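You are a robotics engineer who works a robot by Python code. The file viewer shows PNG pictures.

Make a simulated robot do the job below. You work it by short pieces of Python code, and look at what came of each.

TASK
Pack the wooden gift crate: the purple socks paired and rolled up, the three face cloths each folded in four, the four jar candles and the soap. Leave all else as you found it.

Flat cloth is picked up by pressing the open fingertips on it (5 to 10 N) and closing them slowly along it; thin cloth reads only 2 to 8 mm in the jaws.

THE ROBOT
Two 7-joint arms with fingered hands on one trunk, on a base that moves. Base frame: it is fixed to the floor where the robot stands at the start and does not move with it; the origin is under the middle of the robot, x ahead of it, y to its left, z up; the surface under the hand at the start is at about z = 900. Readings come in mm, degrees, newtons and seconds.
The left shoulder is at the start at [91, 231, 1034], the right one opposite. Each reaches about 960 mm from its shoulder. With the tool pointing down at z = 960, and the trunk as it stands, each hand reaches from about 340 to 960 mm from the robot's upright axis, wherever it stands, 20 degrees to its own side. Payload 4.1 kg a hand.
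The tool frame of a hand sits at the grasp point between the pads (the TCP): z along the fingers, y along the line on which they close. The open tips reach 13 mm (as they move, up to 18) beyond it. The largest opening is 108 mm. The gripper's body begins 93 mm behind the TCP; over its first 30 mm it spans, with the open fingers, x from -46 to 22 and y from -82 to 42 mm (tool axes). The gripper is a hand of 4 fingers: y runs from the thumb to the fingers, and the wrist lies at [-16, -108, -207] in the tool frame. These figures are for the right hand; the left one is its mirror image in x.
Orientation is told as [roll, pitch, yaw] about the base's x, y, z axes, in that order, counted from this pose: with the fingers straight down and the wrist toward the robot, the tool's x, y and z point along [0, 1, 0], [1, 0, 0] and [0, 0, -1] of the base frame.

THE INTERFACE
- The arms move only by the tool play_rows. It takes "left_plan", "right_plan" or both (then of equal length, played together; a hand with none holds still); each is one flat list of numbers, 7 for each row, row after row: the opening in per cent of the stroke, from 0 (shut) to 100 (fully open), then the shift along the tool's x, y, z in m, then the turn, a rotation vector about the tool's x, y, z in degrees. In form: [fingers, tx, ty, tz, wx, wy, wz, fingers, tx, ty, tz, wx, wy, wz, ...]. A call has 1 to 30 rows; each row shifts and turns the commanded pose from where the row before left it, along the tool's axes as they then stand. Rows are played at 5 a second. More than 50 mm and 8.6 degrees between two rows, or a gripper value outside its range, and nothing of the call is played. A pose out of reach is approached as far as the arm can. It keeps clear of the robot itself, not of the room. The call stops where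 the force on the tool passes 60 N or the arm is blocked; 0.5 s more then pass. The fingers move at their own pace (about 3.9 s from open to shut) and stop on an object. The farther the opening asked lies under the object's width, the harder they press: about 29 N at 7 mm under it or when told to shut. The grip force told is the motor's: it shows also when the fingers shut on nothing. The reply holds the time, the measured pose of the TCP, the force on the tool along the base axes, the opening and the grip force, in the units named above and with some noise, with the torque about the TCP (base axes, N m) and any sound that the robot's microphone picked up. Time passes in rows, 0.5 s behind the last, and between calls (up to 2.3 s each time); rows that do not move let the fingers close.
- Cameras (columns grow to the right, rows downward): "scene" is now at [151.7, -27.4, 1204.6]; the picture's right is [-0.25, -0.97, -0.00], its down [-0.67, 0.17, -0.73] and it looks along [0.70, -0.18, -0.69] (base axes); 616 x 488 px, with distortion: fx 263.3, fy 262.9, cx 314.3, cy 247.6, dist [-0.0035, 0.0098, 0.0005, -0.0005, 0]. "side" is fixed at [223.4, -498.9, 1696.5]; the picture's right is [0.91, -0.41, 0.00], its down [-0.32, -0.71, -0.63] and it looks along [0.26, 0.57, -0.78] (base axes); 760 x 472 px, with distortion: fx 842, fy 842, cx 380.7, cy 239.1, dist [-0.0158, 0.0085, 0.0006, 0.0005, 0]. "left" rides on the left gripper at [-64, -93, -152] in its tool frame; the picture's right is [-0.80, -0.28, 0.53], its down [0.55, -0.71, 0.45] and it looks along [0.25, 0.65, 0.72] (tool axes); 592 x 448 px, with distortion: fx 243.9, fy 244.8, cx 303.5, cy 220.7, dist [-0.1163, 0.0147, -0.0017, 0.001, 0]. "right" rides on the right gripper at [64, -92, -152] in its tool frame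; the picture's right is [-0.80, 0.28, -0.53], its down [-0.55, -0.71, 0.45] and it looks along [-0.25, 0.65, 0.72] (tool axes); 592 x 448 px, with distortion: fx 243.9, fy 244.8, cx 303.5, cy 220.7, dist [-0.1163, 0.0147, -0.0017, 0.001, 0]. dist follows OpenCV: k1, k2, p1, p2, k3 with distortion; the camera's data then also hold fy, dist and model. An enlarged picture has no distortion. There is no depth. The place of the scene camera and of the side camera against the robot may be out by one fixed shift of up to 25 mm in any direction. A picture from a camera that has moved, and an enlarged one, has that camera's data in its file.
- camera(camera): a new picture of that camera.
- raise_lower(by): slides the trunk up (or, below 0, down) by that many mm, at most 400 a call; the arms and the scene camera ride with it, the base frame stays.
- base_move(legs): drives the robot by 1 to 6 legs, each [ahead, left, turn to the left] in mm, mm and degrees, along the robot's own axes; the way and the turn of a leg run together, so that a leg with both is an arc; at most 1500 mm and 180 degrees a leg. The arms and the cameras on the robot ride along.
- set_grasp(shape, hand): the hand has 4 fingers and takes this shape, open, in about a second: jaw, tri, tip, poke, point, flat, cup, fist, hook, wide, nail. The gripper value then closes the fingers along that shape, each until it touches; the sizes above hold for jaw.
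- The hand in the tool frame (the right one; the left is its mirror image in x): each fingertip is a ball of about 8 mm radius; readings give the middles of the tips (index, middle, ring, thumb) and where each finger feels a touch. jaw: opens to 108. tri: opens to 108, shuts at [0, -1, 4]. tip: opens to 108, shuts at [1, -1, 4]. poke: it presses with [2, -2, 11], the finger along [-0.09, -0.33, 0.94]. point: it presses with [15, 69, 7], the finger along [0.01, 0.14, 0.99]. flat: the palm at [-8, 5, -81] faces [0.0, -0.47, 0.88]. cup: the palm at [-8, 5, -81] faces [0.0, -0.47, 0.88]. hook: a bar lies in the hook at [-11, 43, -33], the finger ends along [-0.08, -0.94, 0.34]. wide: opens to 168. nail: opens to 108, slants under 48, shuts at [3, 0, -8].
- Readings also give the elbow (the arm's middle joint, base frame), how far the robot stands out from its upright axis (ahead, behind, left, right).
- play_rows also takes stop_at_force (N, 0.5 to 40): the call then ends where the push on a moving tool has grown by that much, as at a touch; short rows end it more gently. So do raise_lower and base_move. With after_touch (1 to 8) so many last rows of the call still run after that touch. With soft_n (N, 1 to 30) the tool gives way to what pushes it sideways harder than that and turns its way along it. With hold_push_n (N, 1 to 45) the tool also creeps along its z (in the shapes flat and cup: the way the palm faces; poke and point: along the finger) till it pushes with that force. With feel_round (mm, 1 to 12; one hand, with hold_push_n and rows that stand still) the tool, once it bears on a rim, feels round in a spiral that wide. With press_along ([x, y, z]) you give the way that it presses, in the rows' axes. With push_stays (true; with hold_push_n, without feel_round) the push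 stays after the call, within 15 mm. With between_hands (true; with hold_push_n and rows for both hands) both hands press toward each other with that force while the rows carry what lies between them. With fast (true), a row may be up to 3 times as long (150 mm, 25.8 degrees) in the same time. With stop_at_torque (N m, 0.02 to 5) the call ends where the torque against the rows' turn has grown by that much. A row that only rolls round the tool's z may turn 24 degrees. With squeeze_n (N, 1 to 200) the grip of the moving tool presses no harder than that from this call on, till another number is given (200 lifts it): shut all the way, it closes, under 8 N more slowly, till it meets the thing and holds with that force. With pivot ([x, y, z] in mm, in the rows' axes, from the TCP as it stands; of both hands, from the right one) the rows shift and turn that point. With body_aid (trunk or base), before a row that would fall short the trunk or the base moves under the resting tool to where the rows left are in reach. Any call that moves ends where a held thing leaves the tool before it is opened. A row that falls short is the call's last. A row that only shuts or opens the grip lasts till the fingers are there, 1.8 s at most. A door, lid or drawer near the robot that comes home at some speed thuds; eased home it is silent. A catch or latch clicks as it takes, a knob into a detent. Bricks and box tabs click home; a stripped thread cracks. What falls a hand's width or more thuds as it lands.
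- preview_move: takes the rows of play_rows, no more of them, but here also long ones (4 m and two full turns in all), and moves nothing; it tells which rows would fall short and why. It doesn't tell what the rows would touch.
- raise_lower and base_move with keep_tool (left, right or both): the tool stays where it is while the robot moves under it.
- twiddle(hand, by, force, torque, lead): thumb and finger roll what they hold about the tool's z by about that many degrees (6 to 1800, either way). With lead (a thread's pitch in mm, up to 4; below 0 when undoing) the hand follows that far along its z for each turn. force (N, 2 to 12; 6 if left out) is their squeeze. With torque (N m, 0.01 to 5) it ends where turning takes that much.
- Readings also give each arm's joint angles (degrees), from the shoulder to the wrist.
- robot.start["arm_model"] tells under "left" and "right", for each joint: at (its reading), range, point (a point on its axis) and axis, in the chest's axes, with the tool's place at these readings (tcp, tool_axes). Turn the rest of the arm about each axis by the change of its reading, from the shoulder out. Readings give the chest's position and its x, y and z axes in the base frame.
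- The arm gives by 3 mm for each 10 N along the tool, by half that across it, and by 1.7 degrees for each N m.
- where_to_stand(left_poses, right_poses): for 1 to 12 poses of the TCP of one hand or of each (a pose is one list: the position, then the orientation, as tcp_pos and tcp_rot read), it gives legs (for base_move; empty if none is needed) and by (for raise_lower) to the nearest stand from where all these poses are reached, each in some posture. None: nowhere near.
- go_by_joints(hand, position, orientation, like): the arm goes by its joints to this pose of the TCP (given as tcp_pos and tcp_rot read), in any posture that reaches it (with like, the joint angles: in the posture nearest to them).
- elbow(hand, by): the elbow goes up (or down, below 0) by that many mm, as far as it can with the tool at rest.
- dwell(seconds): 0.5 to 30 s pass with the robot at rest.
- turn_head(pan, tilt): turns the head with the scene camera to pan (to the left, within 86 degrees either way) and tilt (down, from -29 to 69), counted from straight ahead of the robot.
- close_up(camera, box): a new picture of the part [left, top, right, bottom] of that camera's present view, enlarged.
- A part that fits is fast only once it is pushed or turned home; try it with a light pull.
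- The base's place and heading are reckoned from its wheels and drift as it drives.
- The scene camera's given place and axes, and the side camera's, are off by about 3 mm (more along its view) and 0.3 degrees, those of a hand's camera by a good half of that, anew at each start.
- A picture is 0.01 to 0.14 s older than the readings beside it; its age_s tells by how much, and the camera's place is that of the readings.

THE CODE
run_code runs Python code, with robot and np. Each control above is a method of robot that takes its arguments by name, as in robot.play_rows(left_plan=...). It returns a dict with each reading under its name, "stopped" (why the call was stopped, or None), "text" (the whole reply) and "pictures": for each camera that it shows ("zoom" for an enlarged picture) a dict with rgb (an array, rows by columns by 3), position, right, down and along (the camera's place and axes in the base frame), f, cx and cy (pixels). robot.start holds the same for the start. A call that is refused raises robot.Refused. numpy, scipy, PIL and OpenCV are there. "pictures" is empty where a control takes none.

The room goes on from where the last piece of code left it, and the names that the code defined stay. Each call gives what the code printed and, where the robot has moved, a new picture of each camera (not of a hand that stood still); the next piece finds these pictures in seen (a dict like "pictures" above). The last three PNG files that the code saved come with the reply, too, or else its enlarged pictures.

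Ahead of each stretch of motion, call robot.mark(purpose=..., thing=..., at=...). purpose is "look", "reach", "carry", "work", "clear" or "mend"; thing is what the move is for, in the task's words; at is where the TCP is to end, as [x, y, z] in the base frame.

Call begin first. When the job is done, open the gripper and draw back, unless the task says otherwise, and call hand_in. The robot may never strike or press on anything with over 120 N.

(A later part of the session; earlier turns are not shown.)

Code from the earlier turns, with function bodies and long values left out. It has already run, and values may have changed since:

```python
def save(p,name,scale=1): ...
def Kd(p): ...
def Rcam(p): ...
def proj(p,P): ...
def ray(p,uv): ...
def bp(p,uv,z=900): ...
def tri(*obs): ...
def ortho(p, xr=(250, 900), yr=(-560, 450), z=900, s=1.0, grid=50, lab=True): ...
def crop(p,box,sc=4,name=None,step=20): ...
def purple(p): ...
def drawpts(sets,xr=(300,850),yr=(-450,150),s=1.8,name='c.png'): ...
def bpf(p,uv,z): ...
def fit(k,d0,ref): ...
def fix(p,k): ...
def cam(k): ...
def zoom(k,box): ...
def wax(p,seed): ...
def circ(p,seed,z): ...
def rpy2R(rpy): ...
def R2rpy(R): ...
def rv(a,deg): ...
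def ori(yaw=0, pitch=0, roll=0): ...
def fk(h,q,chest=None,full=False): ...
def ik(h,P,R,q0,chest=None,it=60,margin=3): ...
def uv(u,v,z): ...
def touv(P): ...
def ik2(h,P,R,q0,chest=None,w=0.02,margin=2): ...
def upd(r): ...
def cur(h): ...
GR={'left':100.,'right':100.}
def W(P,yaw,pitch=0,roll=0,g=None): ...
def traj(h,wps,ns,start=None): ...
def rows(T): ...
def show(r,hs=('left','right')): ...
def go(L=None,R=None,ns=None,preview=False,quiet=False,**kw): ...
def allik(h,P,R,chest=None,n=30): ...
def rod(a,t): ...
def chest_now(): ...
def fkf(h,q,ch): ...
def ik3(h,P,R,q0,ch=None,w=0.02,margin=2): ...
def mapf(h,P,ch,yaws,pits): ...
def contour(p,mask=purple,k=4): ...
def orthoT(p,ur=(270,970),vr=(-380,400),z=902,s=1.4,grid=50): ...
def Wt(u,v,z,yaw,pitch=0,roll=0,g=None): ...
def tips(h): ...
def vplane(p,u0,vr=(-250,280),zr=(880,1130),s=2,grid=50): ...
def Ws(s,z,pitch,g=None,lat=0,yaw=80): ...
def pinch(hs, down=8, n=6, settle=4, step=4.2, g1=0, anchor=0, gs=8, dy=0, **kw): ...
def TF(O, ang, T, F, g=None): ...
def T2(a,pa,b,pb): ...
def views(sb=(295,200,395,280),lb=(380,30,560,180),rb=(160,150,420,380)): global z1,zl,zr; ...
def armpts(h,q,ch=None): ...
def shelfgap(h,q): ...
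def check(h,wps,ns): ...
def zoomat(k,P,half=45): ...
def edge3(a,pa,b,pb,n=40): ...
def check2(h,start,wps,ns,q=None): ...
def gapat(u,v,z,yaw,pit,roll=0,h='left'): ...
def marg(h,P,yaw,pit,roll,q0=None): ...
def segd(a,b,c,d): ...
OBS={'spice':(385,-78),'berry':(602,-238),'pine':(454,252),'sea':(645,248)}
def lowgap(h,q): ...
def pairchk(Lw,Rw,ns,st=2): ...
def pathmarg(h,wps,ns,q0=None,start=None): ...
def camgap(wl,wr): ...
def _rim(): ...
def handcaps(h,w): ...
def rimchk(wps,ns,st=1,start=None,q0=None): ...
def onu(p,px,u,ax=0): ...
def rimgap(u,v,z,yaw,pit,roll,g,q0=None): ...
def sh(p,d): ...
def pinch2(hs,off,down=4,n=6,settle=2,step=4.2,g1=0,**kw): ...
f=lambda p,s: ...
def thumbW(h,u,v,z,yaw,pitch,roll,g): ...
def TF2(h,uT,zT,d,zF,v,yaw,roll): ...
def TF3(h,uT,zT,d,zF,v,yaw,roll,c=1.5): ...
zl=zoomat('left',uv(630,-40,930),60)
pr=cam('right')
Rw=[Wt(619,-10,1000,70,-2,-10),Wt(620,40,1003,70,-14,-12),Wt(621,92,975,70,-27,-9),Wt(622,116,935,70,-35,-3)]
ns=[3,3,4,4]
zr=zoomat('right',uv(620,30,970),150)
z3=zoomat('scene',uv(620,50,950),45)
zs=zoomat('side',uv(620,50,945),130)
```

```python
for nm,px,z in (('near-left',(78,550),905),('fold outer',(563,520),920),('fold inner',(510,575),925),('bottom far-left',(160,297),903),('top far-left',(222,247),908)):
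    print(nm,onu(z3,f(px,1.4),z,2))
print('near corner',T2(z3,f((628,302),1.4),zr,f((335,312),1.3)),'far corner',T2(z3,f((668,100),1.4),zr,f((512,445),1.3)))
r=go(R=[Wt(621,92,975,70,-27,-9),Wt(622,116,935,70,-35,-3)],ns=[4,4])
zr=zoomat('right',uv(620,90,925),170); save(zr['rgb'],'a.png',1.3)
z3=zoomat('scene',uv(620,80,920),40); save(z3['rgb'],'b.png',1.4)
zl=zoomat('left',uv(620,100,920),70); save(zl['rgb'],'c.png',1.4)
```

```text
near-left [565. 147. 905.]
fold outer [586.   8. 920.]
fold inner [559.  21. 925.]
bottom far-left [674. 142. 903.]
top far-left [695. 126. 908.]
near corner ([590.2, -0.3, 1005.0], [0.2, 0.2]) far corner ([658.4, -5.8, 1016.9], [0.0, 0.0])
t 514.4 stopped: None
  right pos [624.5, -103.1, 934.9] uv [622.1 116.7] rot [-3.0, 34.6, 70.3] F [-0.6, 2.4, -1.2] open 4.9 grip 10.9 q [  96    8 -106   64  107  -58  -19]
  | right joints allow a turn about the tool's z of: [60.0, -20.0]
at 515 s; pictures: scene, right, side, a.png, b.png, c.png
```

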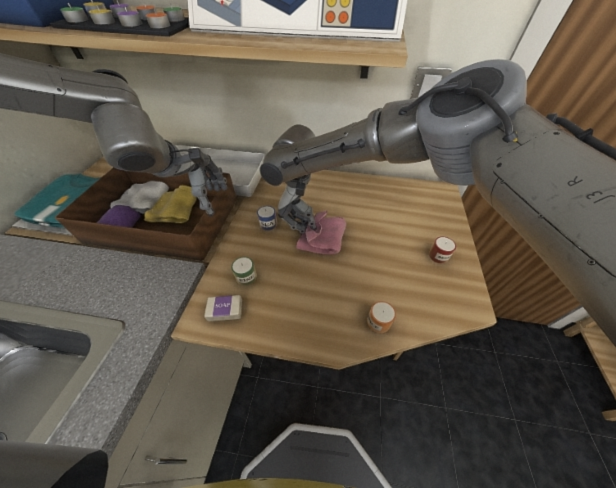

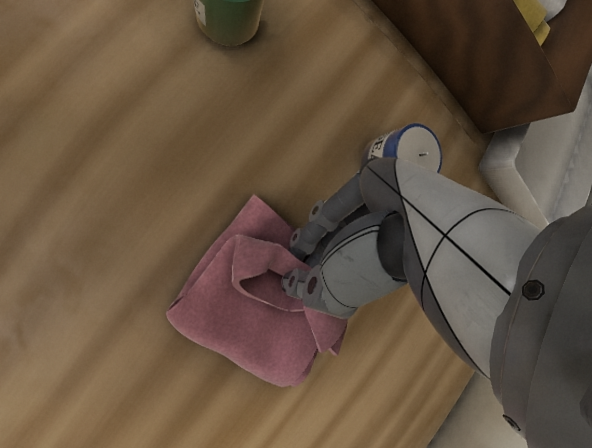

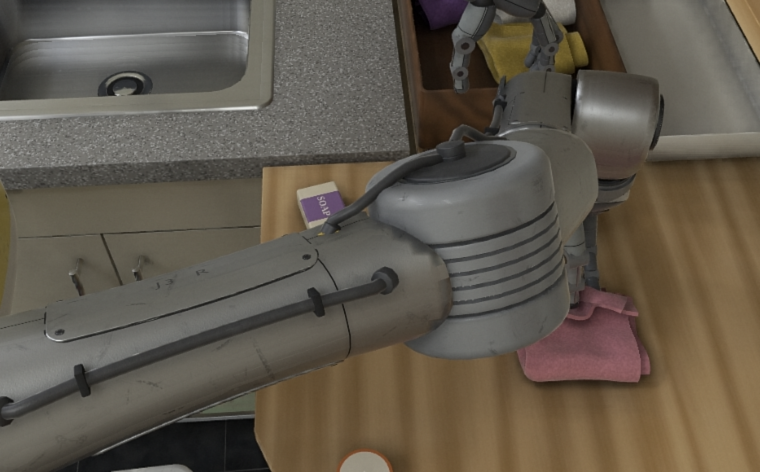

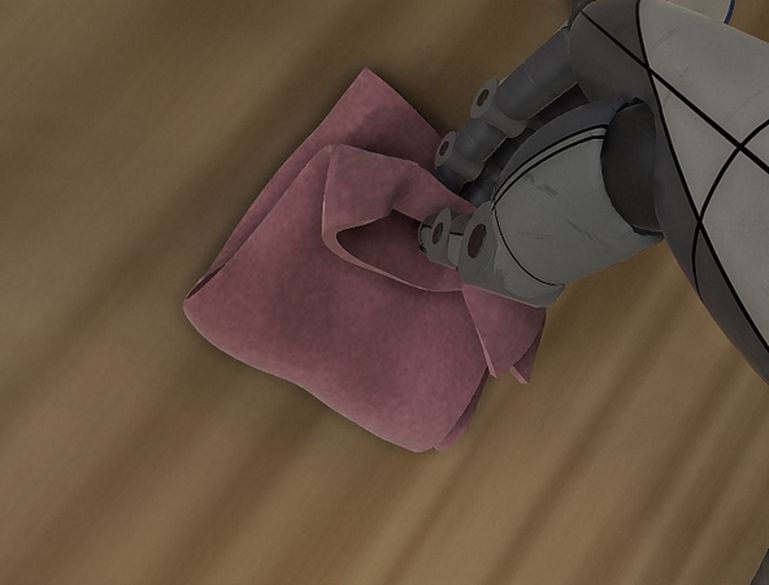

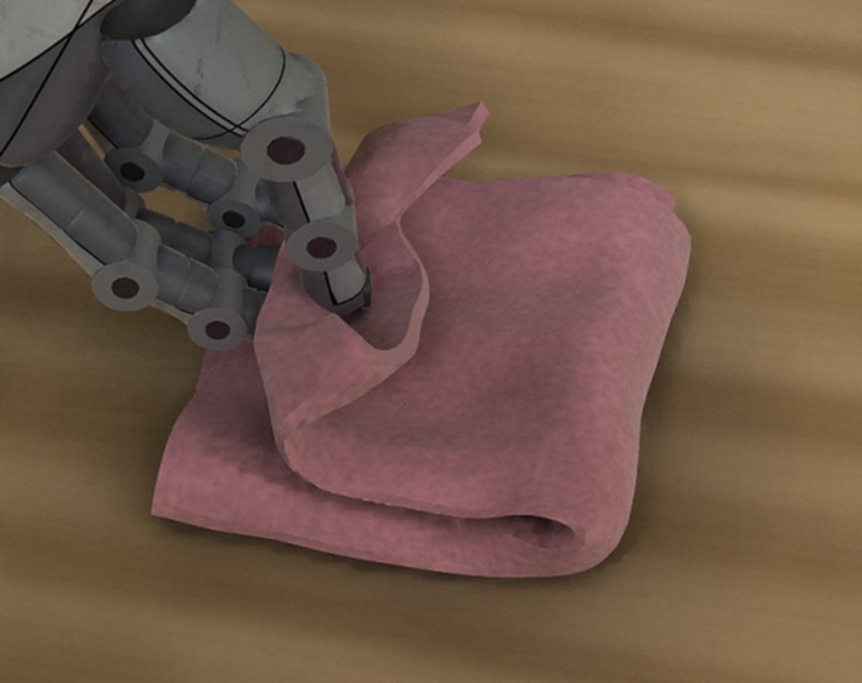

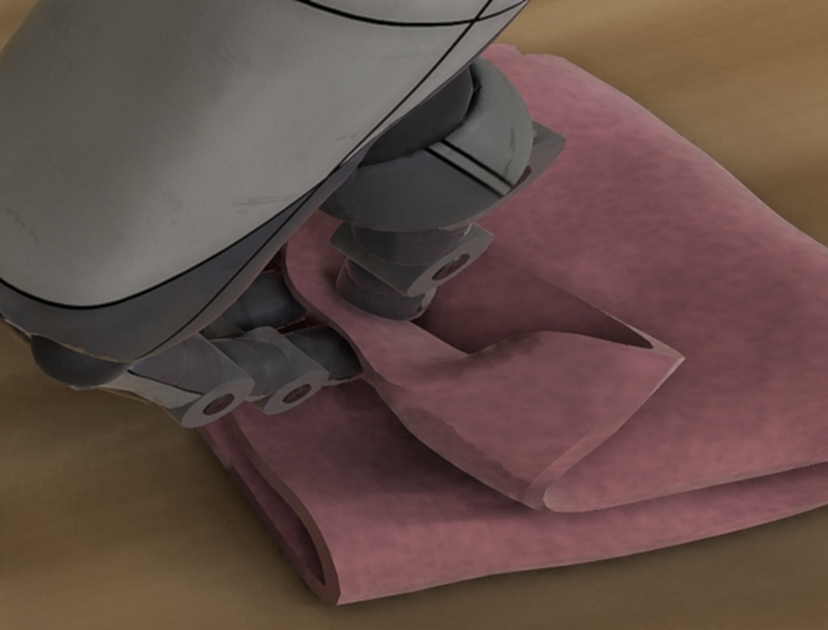

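```python
print('fold outer',onu(z3,f((637,470),1.4),918,2),'near-left',onu(z3,f((153,514),1.4),905,2),'near hook corner',T2(z3,f((400,368),1.4),zl,f((682,358),1.4)),'near bend',T2(z3,f((290,462),1.4),zl,f((535,503),1.4)))
t=tips('right'); print(t)
O=(622,0); ang=90
s0=t[3][1]+12
Rw=[TF(O,ang,(s0,939),(s0+15,926),g=0),TF(O,ang,(s0+3,939),(s0+27,921)),TF(O,ang,(s0+7,941),(s0+54,920))]
for w in Rw: print(touv(w[:3]),w[3:])
ns=[2,3,5]
pairchk(None,Rw,ns,3); go(R=Rw,ns=ns,preview=True)
print('finger tips end v',s0+54,'sea candle surface at v=222')
```

```text
fold outer [587.  25. 918.] near-left [564. 146. 905.] near hook corner ([577.9, 85.1, 955.2], [0.1, 0.1]) near bend ([564.3, 110.0, 931.5], [0.2, 0.2])
[[614.2 120.3 926.2]
 [632.7 121.8 926.9]
 [649.9 120.9 934. ]
 [621.1 108.4 937.4]]
[622. 130. 935.] [ 70.  -39.9   0.    0. ]
[622.  137.3 932.7] [ 70.  -35.9   0.   12.6]
[622.  152.2 933.5] [ 70.  -23.1   0.   32.7]
0 arms 77 | shelf 125 83 | low ('pine', 187) ('sea', 81)
3 arms 41 | shelf 125 85 | low ('pine', 187) ('sea', 64)
6 arms 57 | shelf 125 83 | low ('pine', 187) ('sea', 68)
9 arms 84 | shelf 125 83 | low ('pine', 187) ('sea', 77)
10 arms 87 | shelf 125 83 | low ('pine', 187) ('sea', 78)
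right max step 7.6 max turn 3.4
every row is in reach
right fingertips at the last pose, as now bent (base frame): [[631.0, -62.0, 927.0], [648.0, -67.0, 926.0], [664.0, -76.0, 932.0], [632.0, -78.0, 935.0]]
finger tips end v 174.4 sea candle surface at v=222
at 515 s; pictures: scene, side
```

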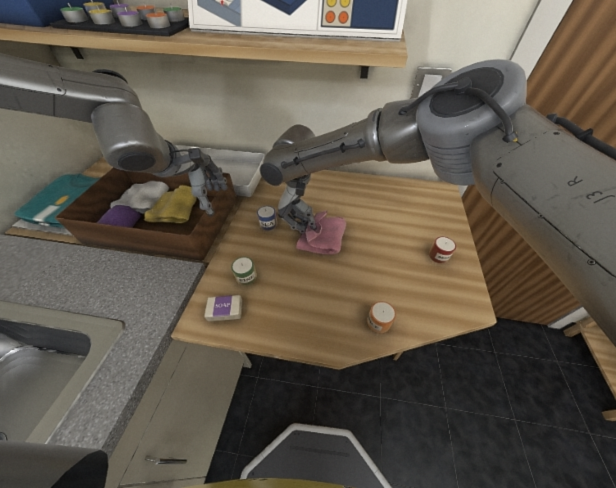

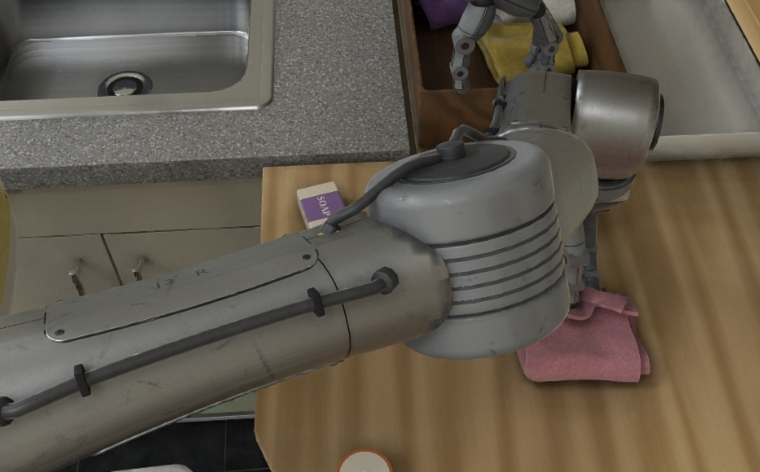

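```python
s0=t[3][1]
Rw=[TF(O,ang,(s0+2,939),(s0+26,922)),TF(O,ang,(s0+6,941),(s0+54,921)),TF(O,ang,(s0+12,975),(s0+66,962))]
ns=[3,5,3]
pairchk(None,Rw,ns,3)
robot.mark(purpose='clear',thing='pink face cloth',at=Rw[-1][:3].tolist())
r=go(R=Rw,ns=ns)
zr=zoomat('right',uv(620,90,925),150); save(zr['rgb'],'a.png',1.3)
z3=zoomat('scene',uv(620,85,920),40); save(z3['rgb'],'b.png',1.4)
zl=zoomat('left',uv(620,100,920),70); save(zl['rgb'],'c.png',1.4)
```

```text
0 arms 77 | shelf 125 83 | low ('pine', 187) ('sea', 81)
3 arms 70 | shelf 125 83 | low ('pine', 187) ('sea', 75)
6 arms 86 | shelf 125 82 | low ('pine', 187) ('sea', 81)
9 arms 116 | shelf 125 76 | low ('pine', 187) ('sea', 98)
11 arms 135 | shelf 125 55 | low ('pine', 187) ('sea', 125)
t 517.2 stopped: None
  right pos [635.1, -73.8, 971.6] uv [622.  147.9] rot [0.0, 12.5, 70.1] F [-0.3, 3.5, -2.6] open 40.0 grip 0.1 q [ 94  19 -98  74 111 -44 -22]
  | right joints allow a turn about the tool's z of: [20.0, -30.0]
at 517 s; pictures: scene, right, side, a.png, b.png, c.png
```

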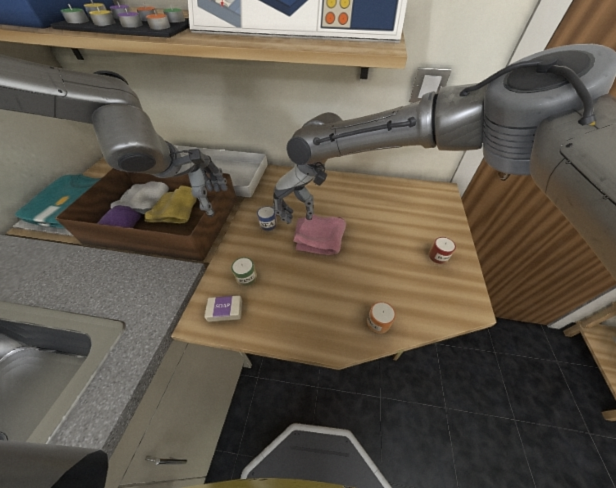

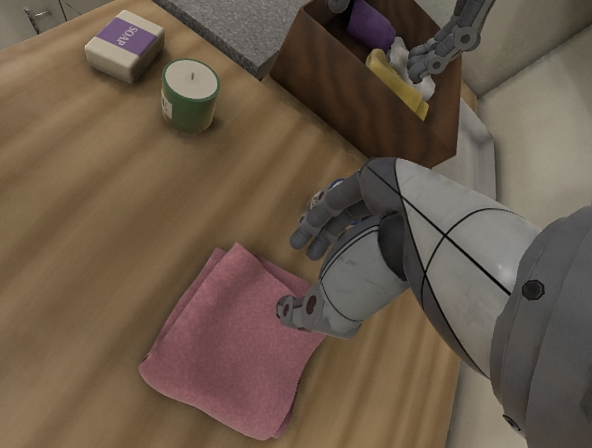

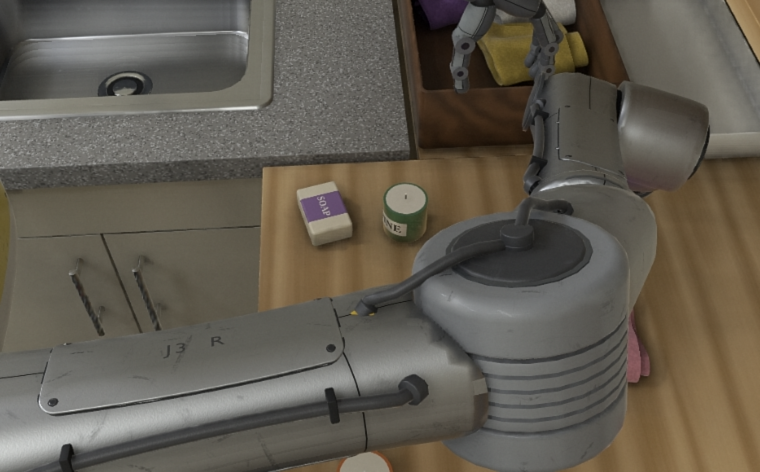

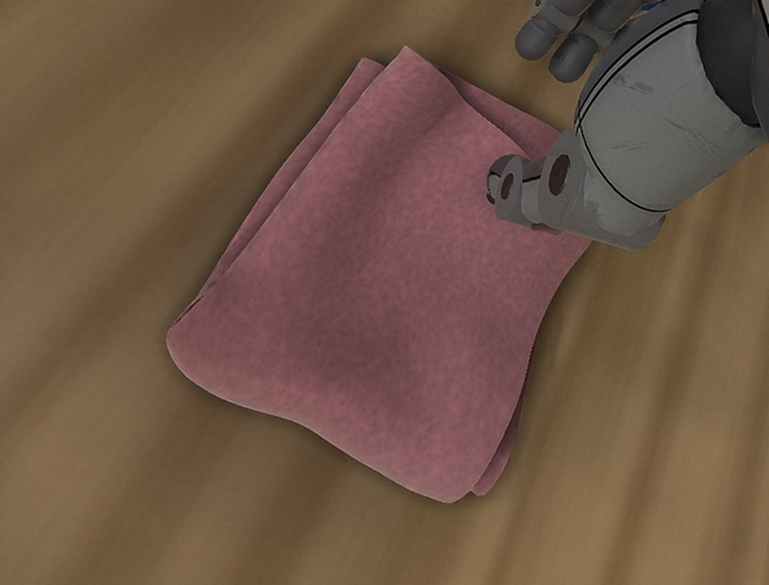

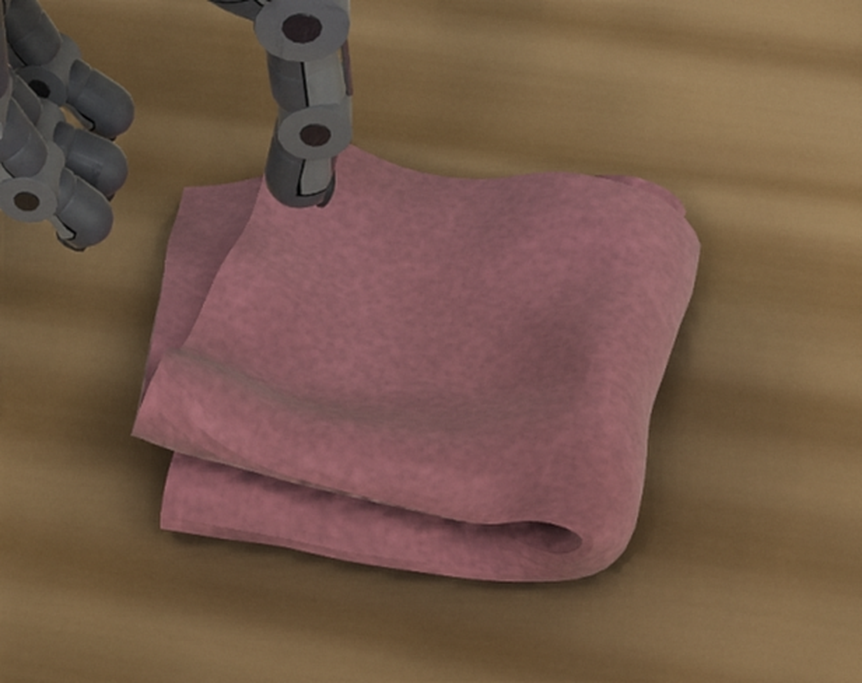

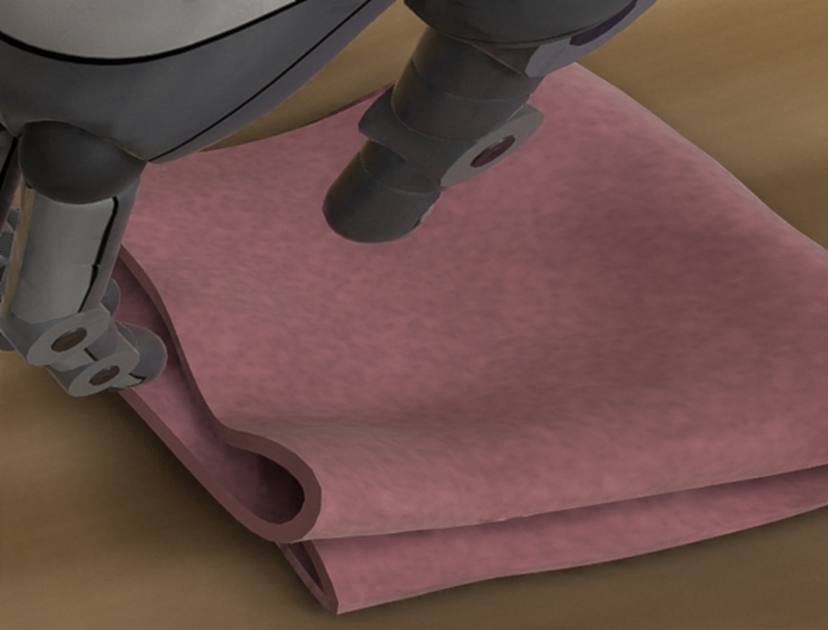

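```python
save(orthoT(z3,(530,720),(-10,180),915,4.5,20),'a.png',1)
print('top edge',T2(z3,f((133,435),1.4),zr,f((405,46),1.3)), T2(z3,f((183,190),1.4),zr,f((575,135),1.3)))
print(OBS)
park=Wt(430,-500,1090,-10,0,0,60)
Rw=[Wt(615,95,1018,62,-14,-3,40),Wt(590,-100,1055,35,-20,0,48),Wt(500,-380,1085,0,-10,0,56),park]
ns=[4,7,9,5]
print(pathmarg('right',Rw,ns)); check('right',Rw,ns); go(R=Rw,ns=ns,preview=True)
qp=pathmarg('right',Rw,ns)[2]
def armgap(ql,qr): return int(min(segd(a,b,c,d)-r1-r2 for a,b,r1 in armpts('right',qr) for c,d,r2 in armpts('left',ql)))
for nm,(u,v) in OBS.items():
    print(nm,[(y,)+ (lambda m:(m[0],armgap(m[1],qp),int(shelfgap('left',m[1]))))(marg('left',uv(u,v,945),y,0,0)) for y in (-60,-40,-20,0,20,45,70)])
```

```text
top edge ([572.8, 154.3, 925.7], [0.1, 0.1]) ([664.9, 160.6, 922.9], [0.5, 0.5])
{'spice': (385, -78), 'berry': (602, -238), 'pine': (454, 252), 'sea': (645, 248)}
(9, 9, [81.0, 124.0, -107.0, 134.0, 70.0, -28.0, 31.0])
right shelf/wall gap [55, 38, 21, 17, 16, 39, 92, 161, 224, 291, 354, 429, 494, 504]
right max step 36.8 max turn 4.6
every row is in reach
right fingertips at the last pose, as now bent (base frame): [[259.0, -611.0, 1088.0], [255.0, -629.0, 1088.0], [253.0, -647.0, 1092.0], [203.0, -611.0, 1089.0]]
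spice [(-60, 22, 236, 199), (-40, 23, 201, 185), (-20, 25, 173, 184), (0, 23, 157, 194), (20, 23, 148, 205), (45, 20, 159, 214), (70, 19, 190, 214)]
berry [(-60, 24, 267, 116), (-40, 20, 236, 140), (-20, 14, 200, 162), (0, 6, 165, 186), (20, -99, 150, 194), (45, -99, 153, 183), (70, -99, 165, 163)]
pine [(-60, 25, 328, 213), (-40, 19, 329, 233), (-20, 15, 329, 243), (0, 15, 329, 241), (20, 19, 327, 227), (45, 21, 327, 199), (70, 23, 326, 168)]
sea [(-60, -99, 327, 108), (-40, 24, 328, 95), (-20, 37, 328, 89), (0, 33, 328, 84), (20, 37, 327, 75), (45, 30, 327, 63), (70, 24, 327, 57)]
at 517 s; pictures: scene, side, a.png
```

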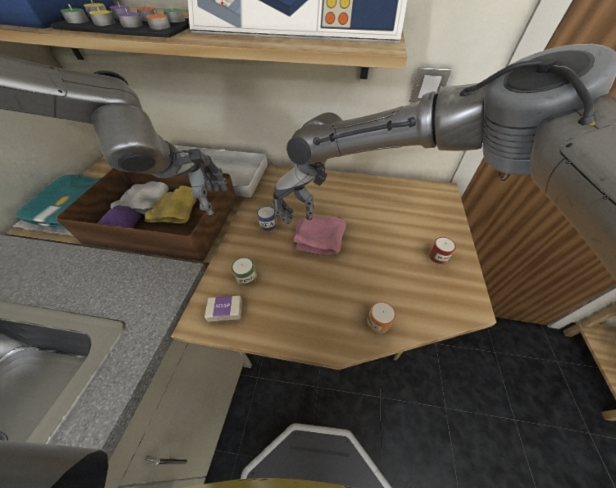

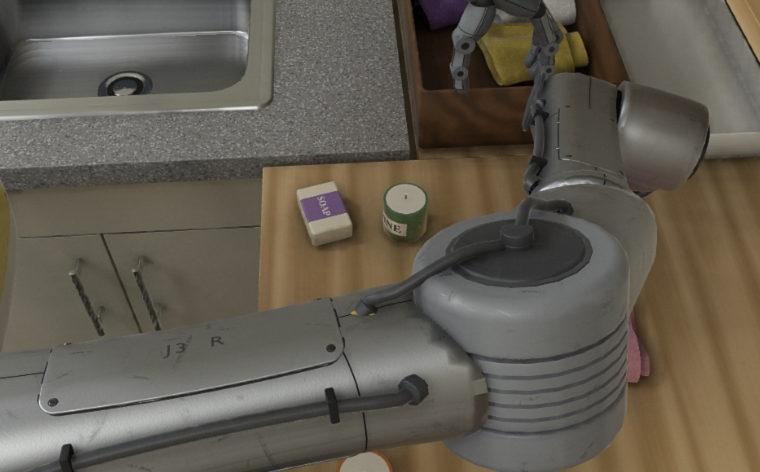

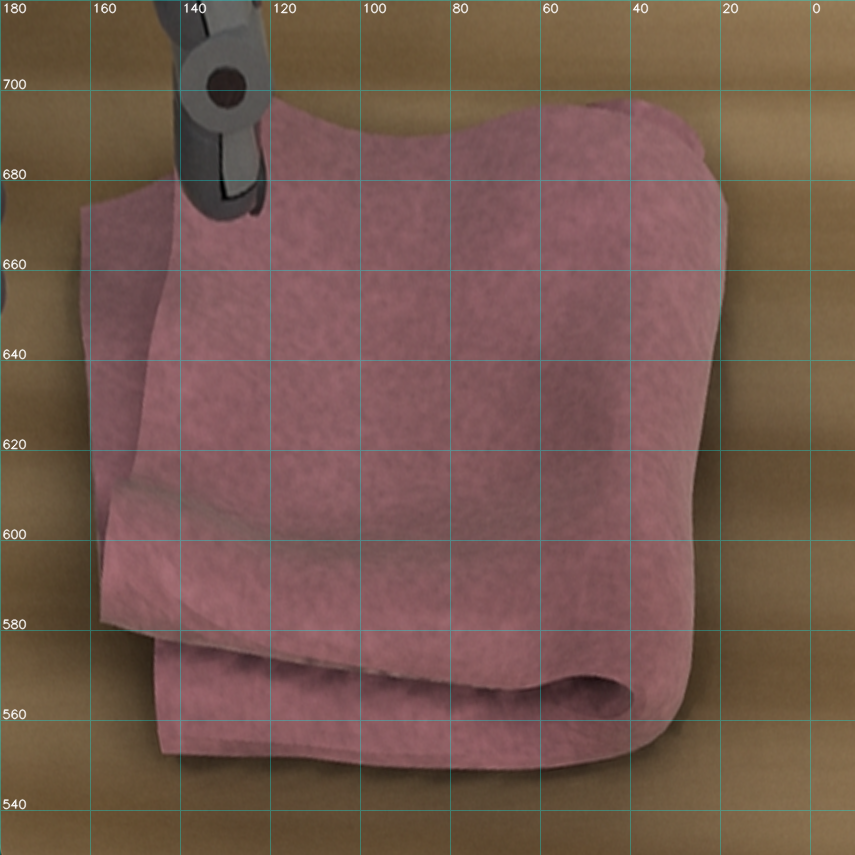

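```python
park=Wt(510,-510,1050,-15,0,0,60)
Rw=[Wt(612,85,1000,62,-13,-4,40),Wt(592,-100,1025,36,-20,0,48),Wt(540,-380,1045,0,-10,0,56),park,park]
Lw=[Wt(570,335,1055,-8,0,-10,70),Wt(578,300,1050,10,0,-10,71),Wt(608,165,1020,48,1,-9,72),Wt(626,88,980,67,1,-8,72),Wt(627,83,955,69,1,-8,72)]
ns=[4,7,9,5,3]
print(pathmarg('right',Rw,ns),pathmarg('left',Lw,ns)); pairchk(Lw,Rw,ns,2); go(Lw,Rw,ns,preview=True)
qp=pathmarg('right',Rw,ns)[2]
for nm in ('berry','spice'):
    u,v=OBS[nm]; print(nm,[(y,)+ (lambda m:(m[0],armgap(m[1],qp),int(shelfgap('left',m[1]))))(marg('left',uv(u,v,945),y,0,0)) for y in (-60,-40,-20,0,20,45,70)])
```

```text
(19, 21, [71.0, 110.0, -102.0, 122.0, 56.0, -24.0, 50.0]) (21, 23, [94.0, 16.0, -107.0, 61.0, -96.0, 91.0, -28.0])
0 arms 132 | shelf 121 55 | low ('pine', 187) ('sea', 125)
2 arms 156 | shelf 122 46 | low ('pine', 187) ('sea', 147)
4 arms 191 | shelf 124 40 | low ('pine', 186) ('table', 185)
6 arms 220 | shelf 124 36 | low ('pine', 184) ('table', 195)
8 arms 250 | shelf 122 32 | low ('pine', 179) ('table', 203)
10 arms 282 | shelf 118 49 | low ('pine', 174) ('berry', 191)
12 arms 305 | shelf 112 94 | low ('pine', 169) ('berry', 169)
14 arms 321 | shelf 102 157 | low ('pine', 165) ('berry', 160)
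16 arms 324 | shelf 87 228 | low ('pine', 165) ('berry', 165)
18 arms 324 | shelf 70 287 | low ('sea', 166) ('berry', 183)
20 arms 325 | shelf 54 345 | low ('sea', 169) ('berry', 213)
22 arms 325 | shelf 41 409 | low ('sea', 177) ('table', 229)
24 arms 326 | shelf 40 433 | low ('table', 164) ('table', 228)
26 arms 325 | shelf 53 437 | low ('table', 145) ('table', 228)
28 arms 324 | shelf 66 437 | low ('table', 130) ('table', 228)
left max step 21.4 max turn 4.7
right max step 35.4 max turn 4.8
every row is in reach
left fingertips at the last pose, as now bent (base frame): [[643.0, -99.0, 954.0], [625.0, -92.0, 952.0], [609.0, -85.0, 953.0], [597.0, -178.0, 952.0]]
right fingertips at the last pose, as now bent (base frame): [[330.0, -651.0, 1048.0], [325.0, -669.0, 1048.0], [321.0, -686.0, 1052.0], [274.0, -646.0, 1049.0]]
berry [(-60, 24, 238, 116), (-40, 20, 218, 140), (-20, 14, 183, 162), (0, 6, 143, 186), (20, -99, 126, 194), (45, -99, 128, 183), (70, -99, 137, 163)]
spice [(-60, 22, 236, 199), (-40, 23, 200, 185), (-20, 25, 172, 184), (0, 23, 156, 194), (20, 23, 147, 205), (45, 20, 158, 214), (70, 19, 189, 214)]
at 517 s; pictures: scene, side
```

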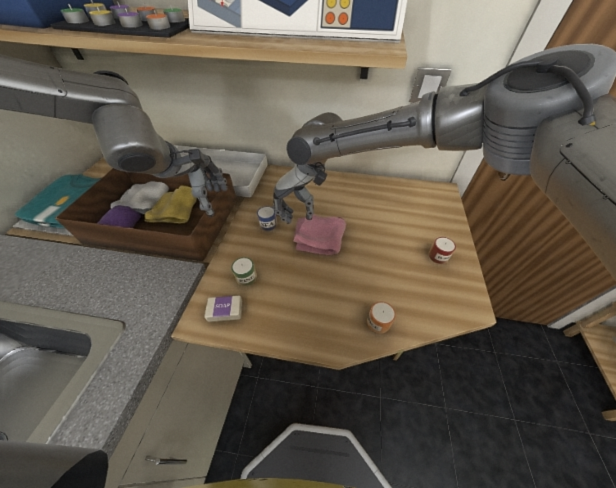

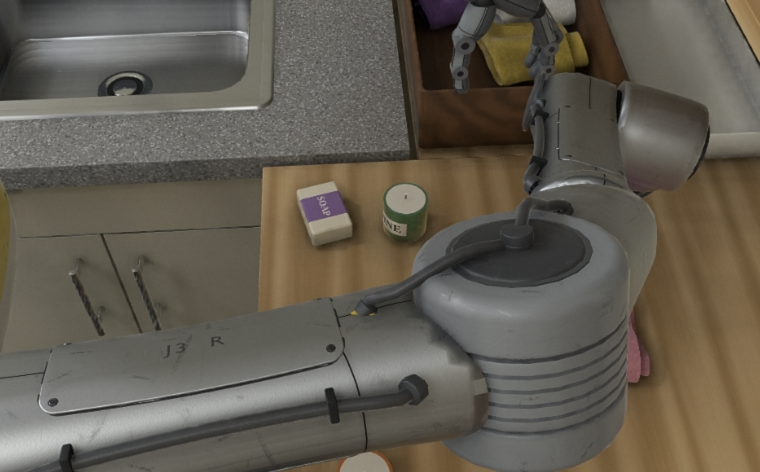

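```python
park=Wt(520,-475,1050,-15,0,0,70)
Rw=[Wt(612,85,1000,62,-13,-4,42),Wt(592,-100,1025,36,-20,0,52),Wt(545,-360,1045,0,-10,0,64),park,park]
robot.mark(purpose='reach',thing='pink face cloth (folded in four)',at=uv(627,83,930).tolist())
r=go(Lw,Rw,ns); print(tips('left'))
z1=zoomat('scene',uv(625,85,915),42); save(z1['rgb'],'a.png',1.4)
zl=zoomat('left',uv(627,85,920),130); save(zl['rgb'],'b.png',1.3)
```

```text
t 523.8 stopped: None
  left pos [618.0, -137.3, 956.7] uv [627.7  82.3] rot [-7.9, -0.9, 68.8] F [1.3, -0.5, 1.0] open 79.0 grip 0.0 q [  90   18  -98   63 -104   96  -28]
  right pos [323.5, -622.7, 1051.3] uv [ 517.  -474.5] rot [0.1, 0.1, -15.2] F [-0.5, 2.7, -2.4] open 73.6 grip 0.1 q [  90  108 -121  126   48  -28   60]
  | left joints allow a turn about the tool's z of: [220.0, -210.0] | right joints allow a turn about the tool's z of: [120.0, -10.0]
[[637.9 127.7 954.3]
 [619.3 127.7 952.2]
 [601.8 129.5 953.8]
 [621.9  37.  952. ]]
at 524 s; pictures: scene, right, left, side, a.png, b.png
```

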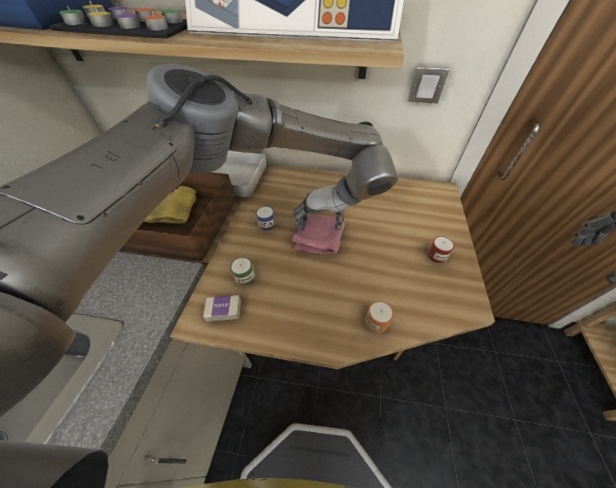

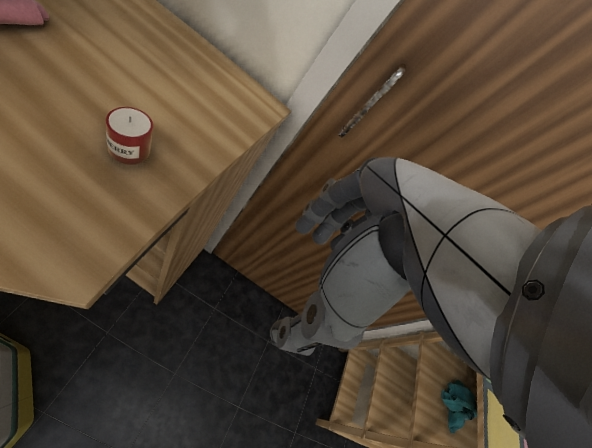

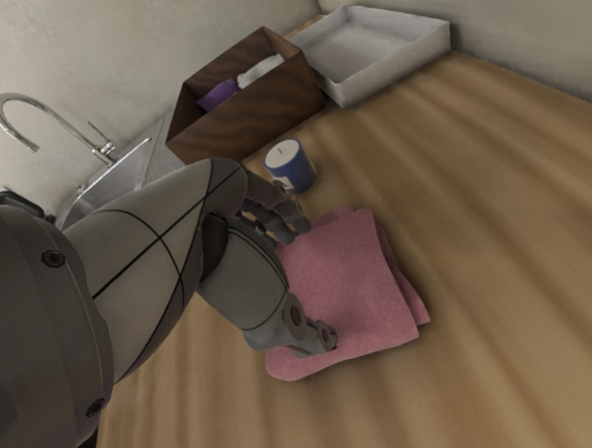

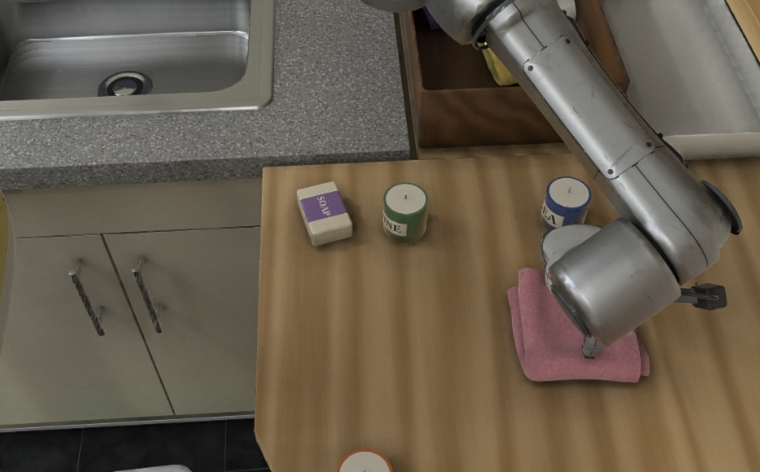

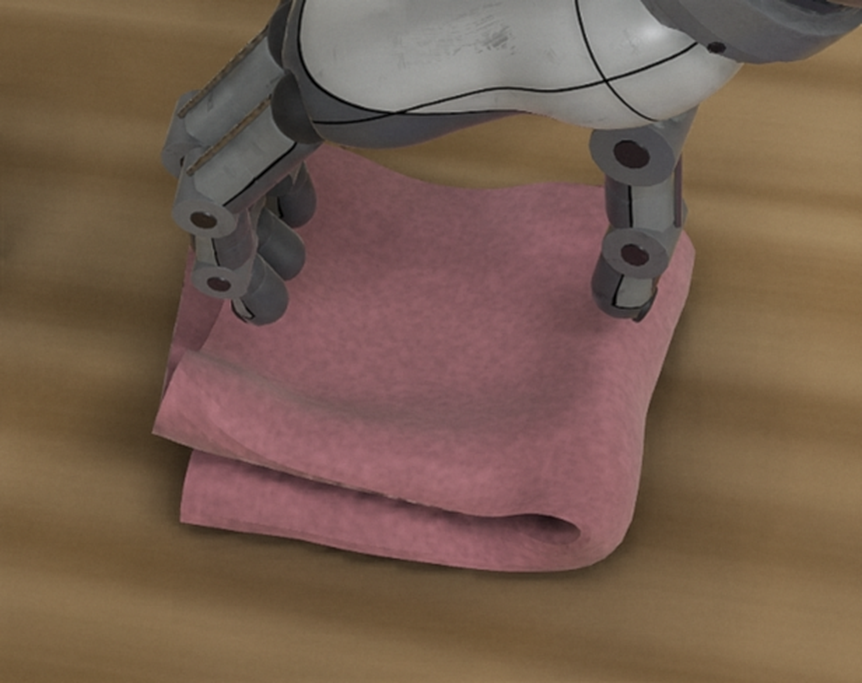

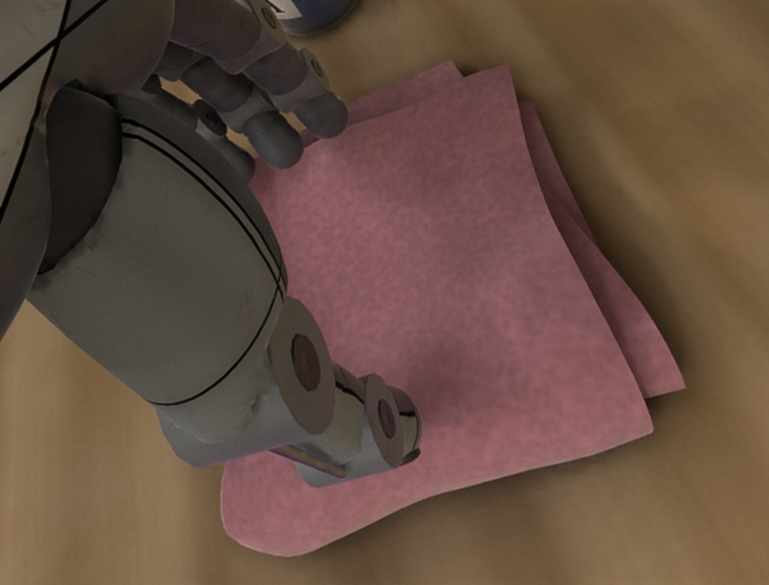

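```python
r=pinch(['left'],down=24,n=6,settle=4,g1=12,squeeze_n=12)
z1=zoomat('scene',uv(625,85,915),42); save(z1['rgb'],'a.png',1.4)
zl=zoomat('left',uv(627,85,920),130); save(zl['rgb'],'b.png',1.3)
```

```text
t 526.5 stopped: stopped in row 7 (left hand): the held thing left the tool; the commanded pose is now the measured one
  left pos [617.3, -137.0, 936.1] uv [626.9  82.4] rot [-7.9, -0.8, 68.8] F [-0.2, 0.0, 1.7] open 72.7 grip 0.1 q [  88   17  -99   61 -105   95  -28]
  | left_mean force: [-0.74, -0.36, 2.22] | right_mean force: [-1.03, 2.61, -2.44] | left joints allow a turn about the tool's z of: [220.0, -220.0] | stopped in row 7 (left hand): the held thing left the tool; the commanded pose is now the measured one
  tips left [[-8.8, 43.7, 5.0], [10.3, 43.0, 4.2], [26.7, 43.9, 0.2], [5.3, -45.5, 3.3]] [[637.2, 125.9, 933.0], [618.2, 125.7, 931.1], [601.4, 126.9, 932.8], [621.2, 37.1, 931.5]]
at 527 s; pictures: scene, left, side, a.png, b.png
```

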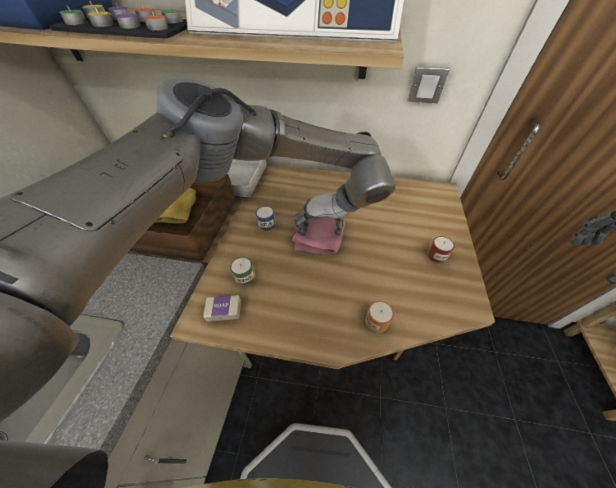

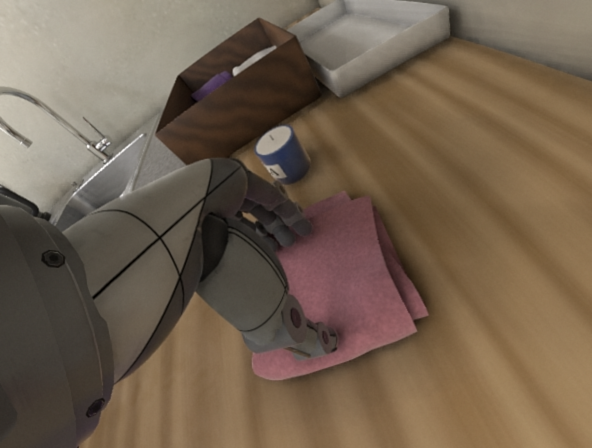

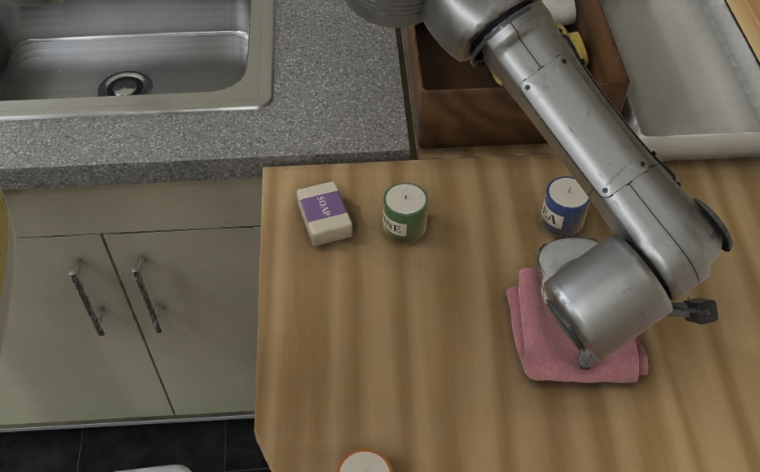

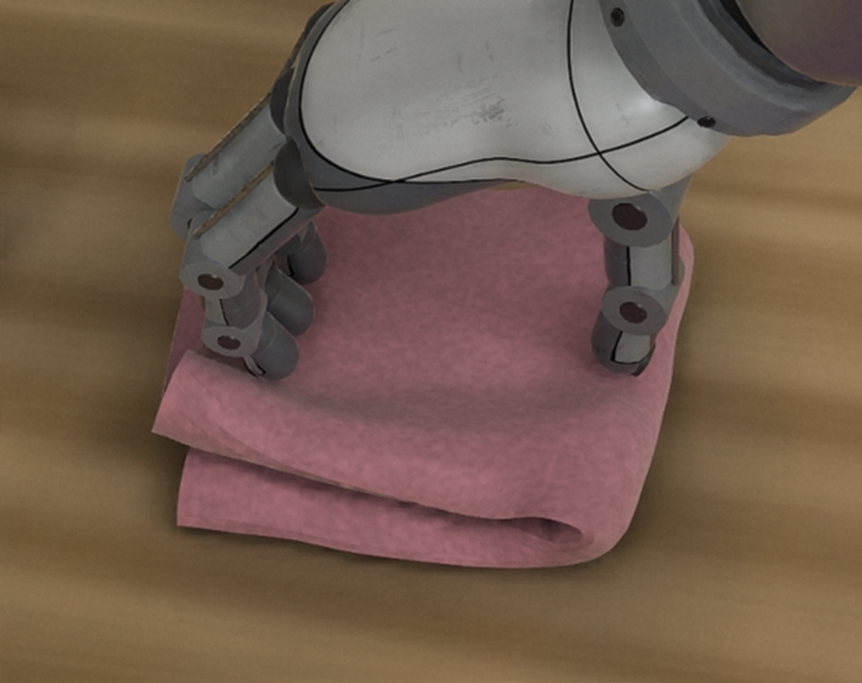

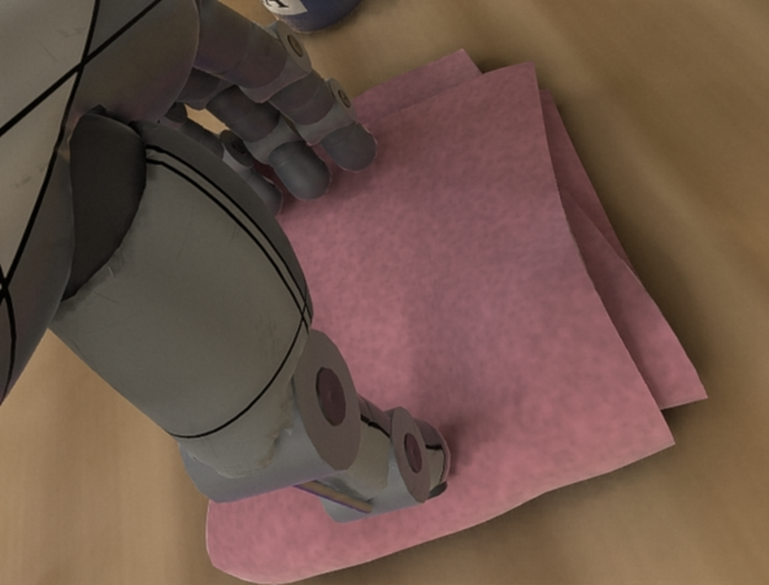

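```python
GR['left']=67.
r=pinch(['left'],down=4,n=6,settle=3,g1=12,squeeze_n=12)
z1=zoomat('scene',uv(625,85,915),42); save(z1['rgb'],'a.png',1.4)
zl=zoomat('left',uv(627,85,920),130); save(zl['rgb'],'b.png',1.3)
```

```text
t 535.4 stopped: None
  left pos [618.9, -136.8, 925.0] uv [628.4  83.1] rot [-7.9, -1.1, 68.7] F [2.4, 0.0, 7.1] open 24.1 grip 11.9 q [  87   16  -99   60 -106   94  -29]
  | left_mean force: [0.53, 0.0, 4.66] | right_mean force: [-1.13, 2.62, -2.44] | left joints allow a turn about the tool's z of: [220.0, -220.0]
  tips left [[-8.0, 19.2, 4.5], [9.7, 19.8, 2.9], [28.5, 18.3, 0.9], [-0.1, -14.1, 2.1]] [[637.3, 102.2, 922.0], [619.6, 103.2, 921.2], [600.7, 102.1, 920.5], [628.4, 69.1, 922.7]]
at 535 s; pictures: scene, left, side, a.png, b.png
```

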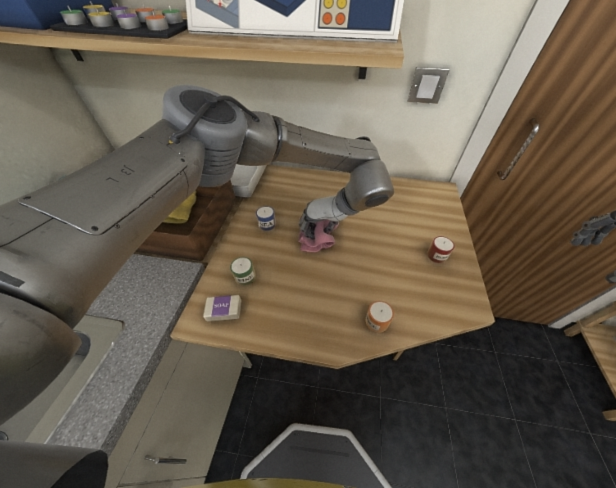

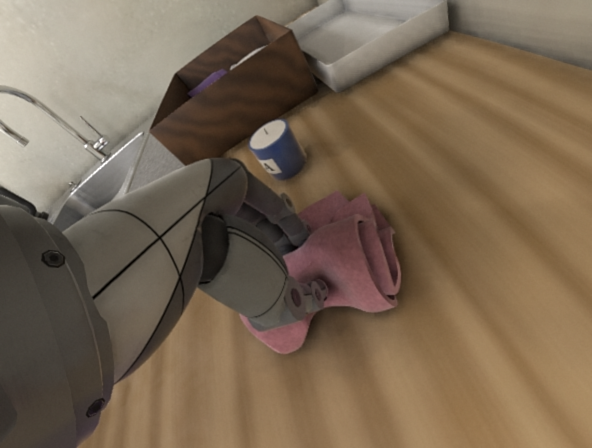

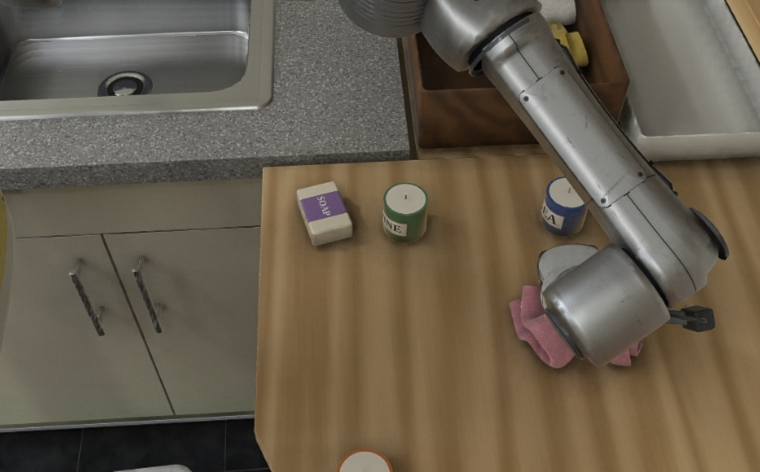

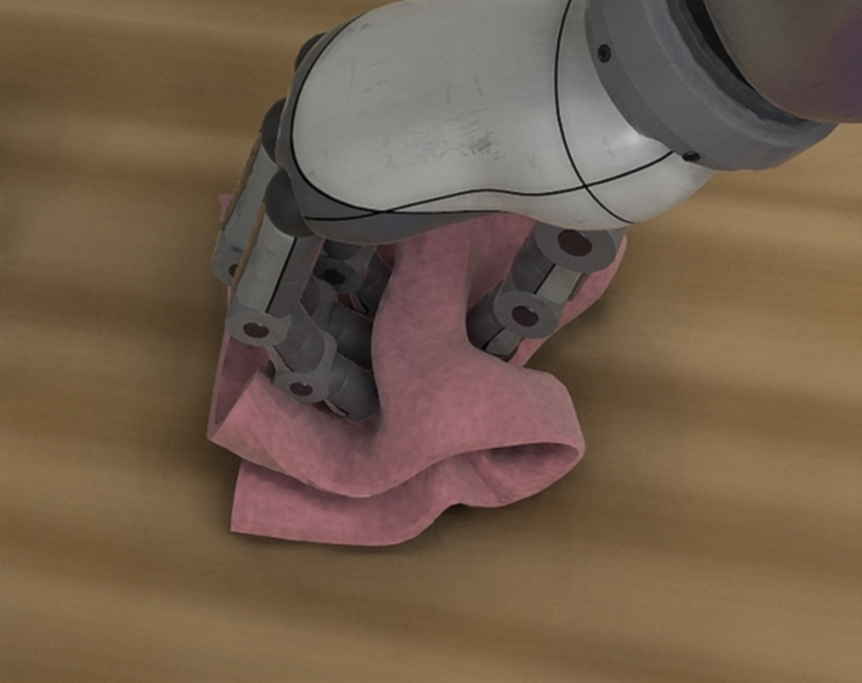

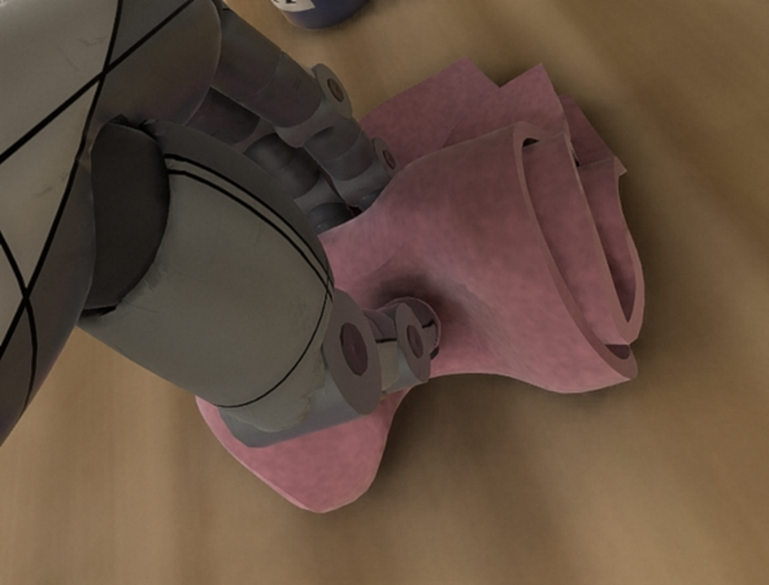

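```python
Lw=[Wt(627,85,965,69,1,-8),Wt(606,135,1018,69,1,-9)]
robot.mark(purpose='carry',thing='pink face cloth (folded in four)',at=uv(668,648,958).tolist())
r=go(Lw,None,[4,4])
z1=zoomat('scene',uv(605,135,985),50); save(z1['rgb'],'a.png',1.4)
zl=zoomat('left',uv(605,135,995),150); save(zl['rgb'],'b.png',1.3)
zs=zoomat('side',uv(605,135,985),110); save(zs['rgb'],'c.png',1.2)
```

```text
t 537.6 stopped: None
  left pos [614.6, -80.9, 1015.4] uv [605.2 134.2] rot [-8.8, -0.5, 69.0] F [-0.1, -2.2, -0.5] open 19.3 grip 11.8 q [  94   30  -97   79 -102   98  -25]
  | left joints allow a turn about the tool's z of: [220.0, -210.0]
at 538 s; pictures: scene, left, side, a.png, b.png, c.png
```

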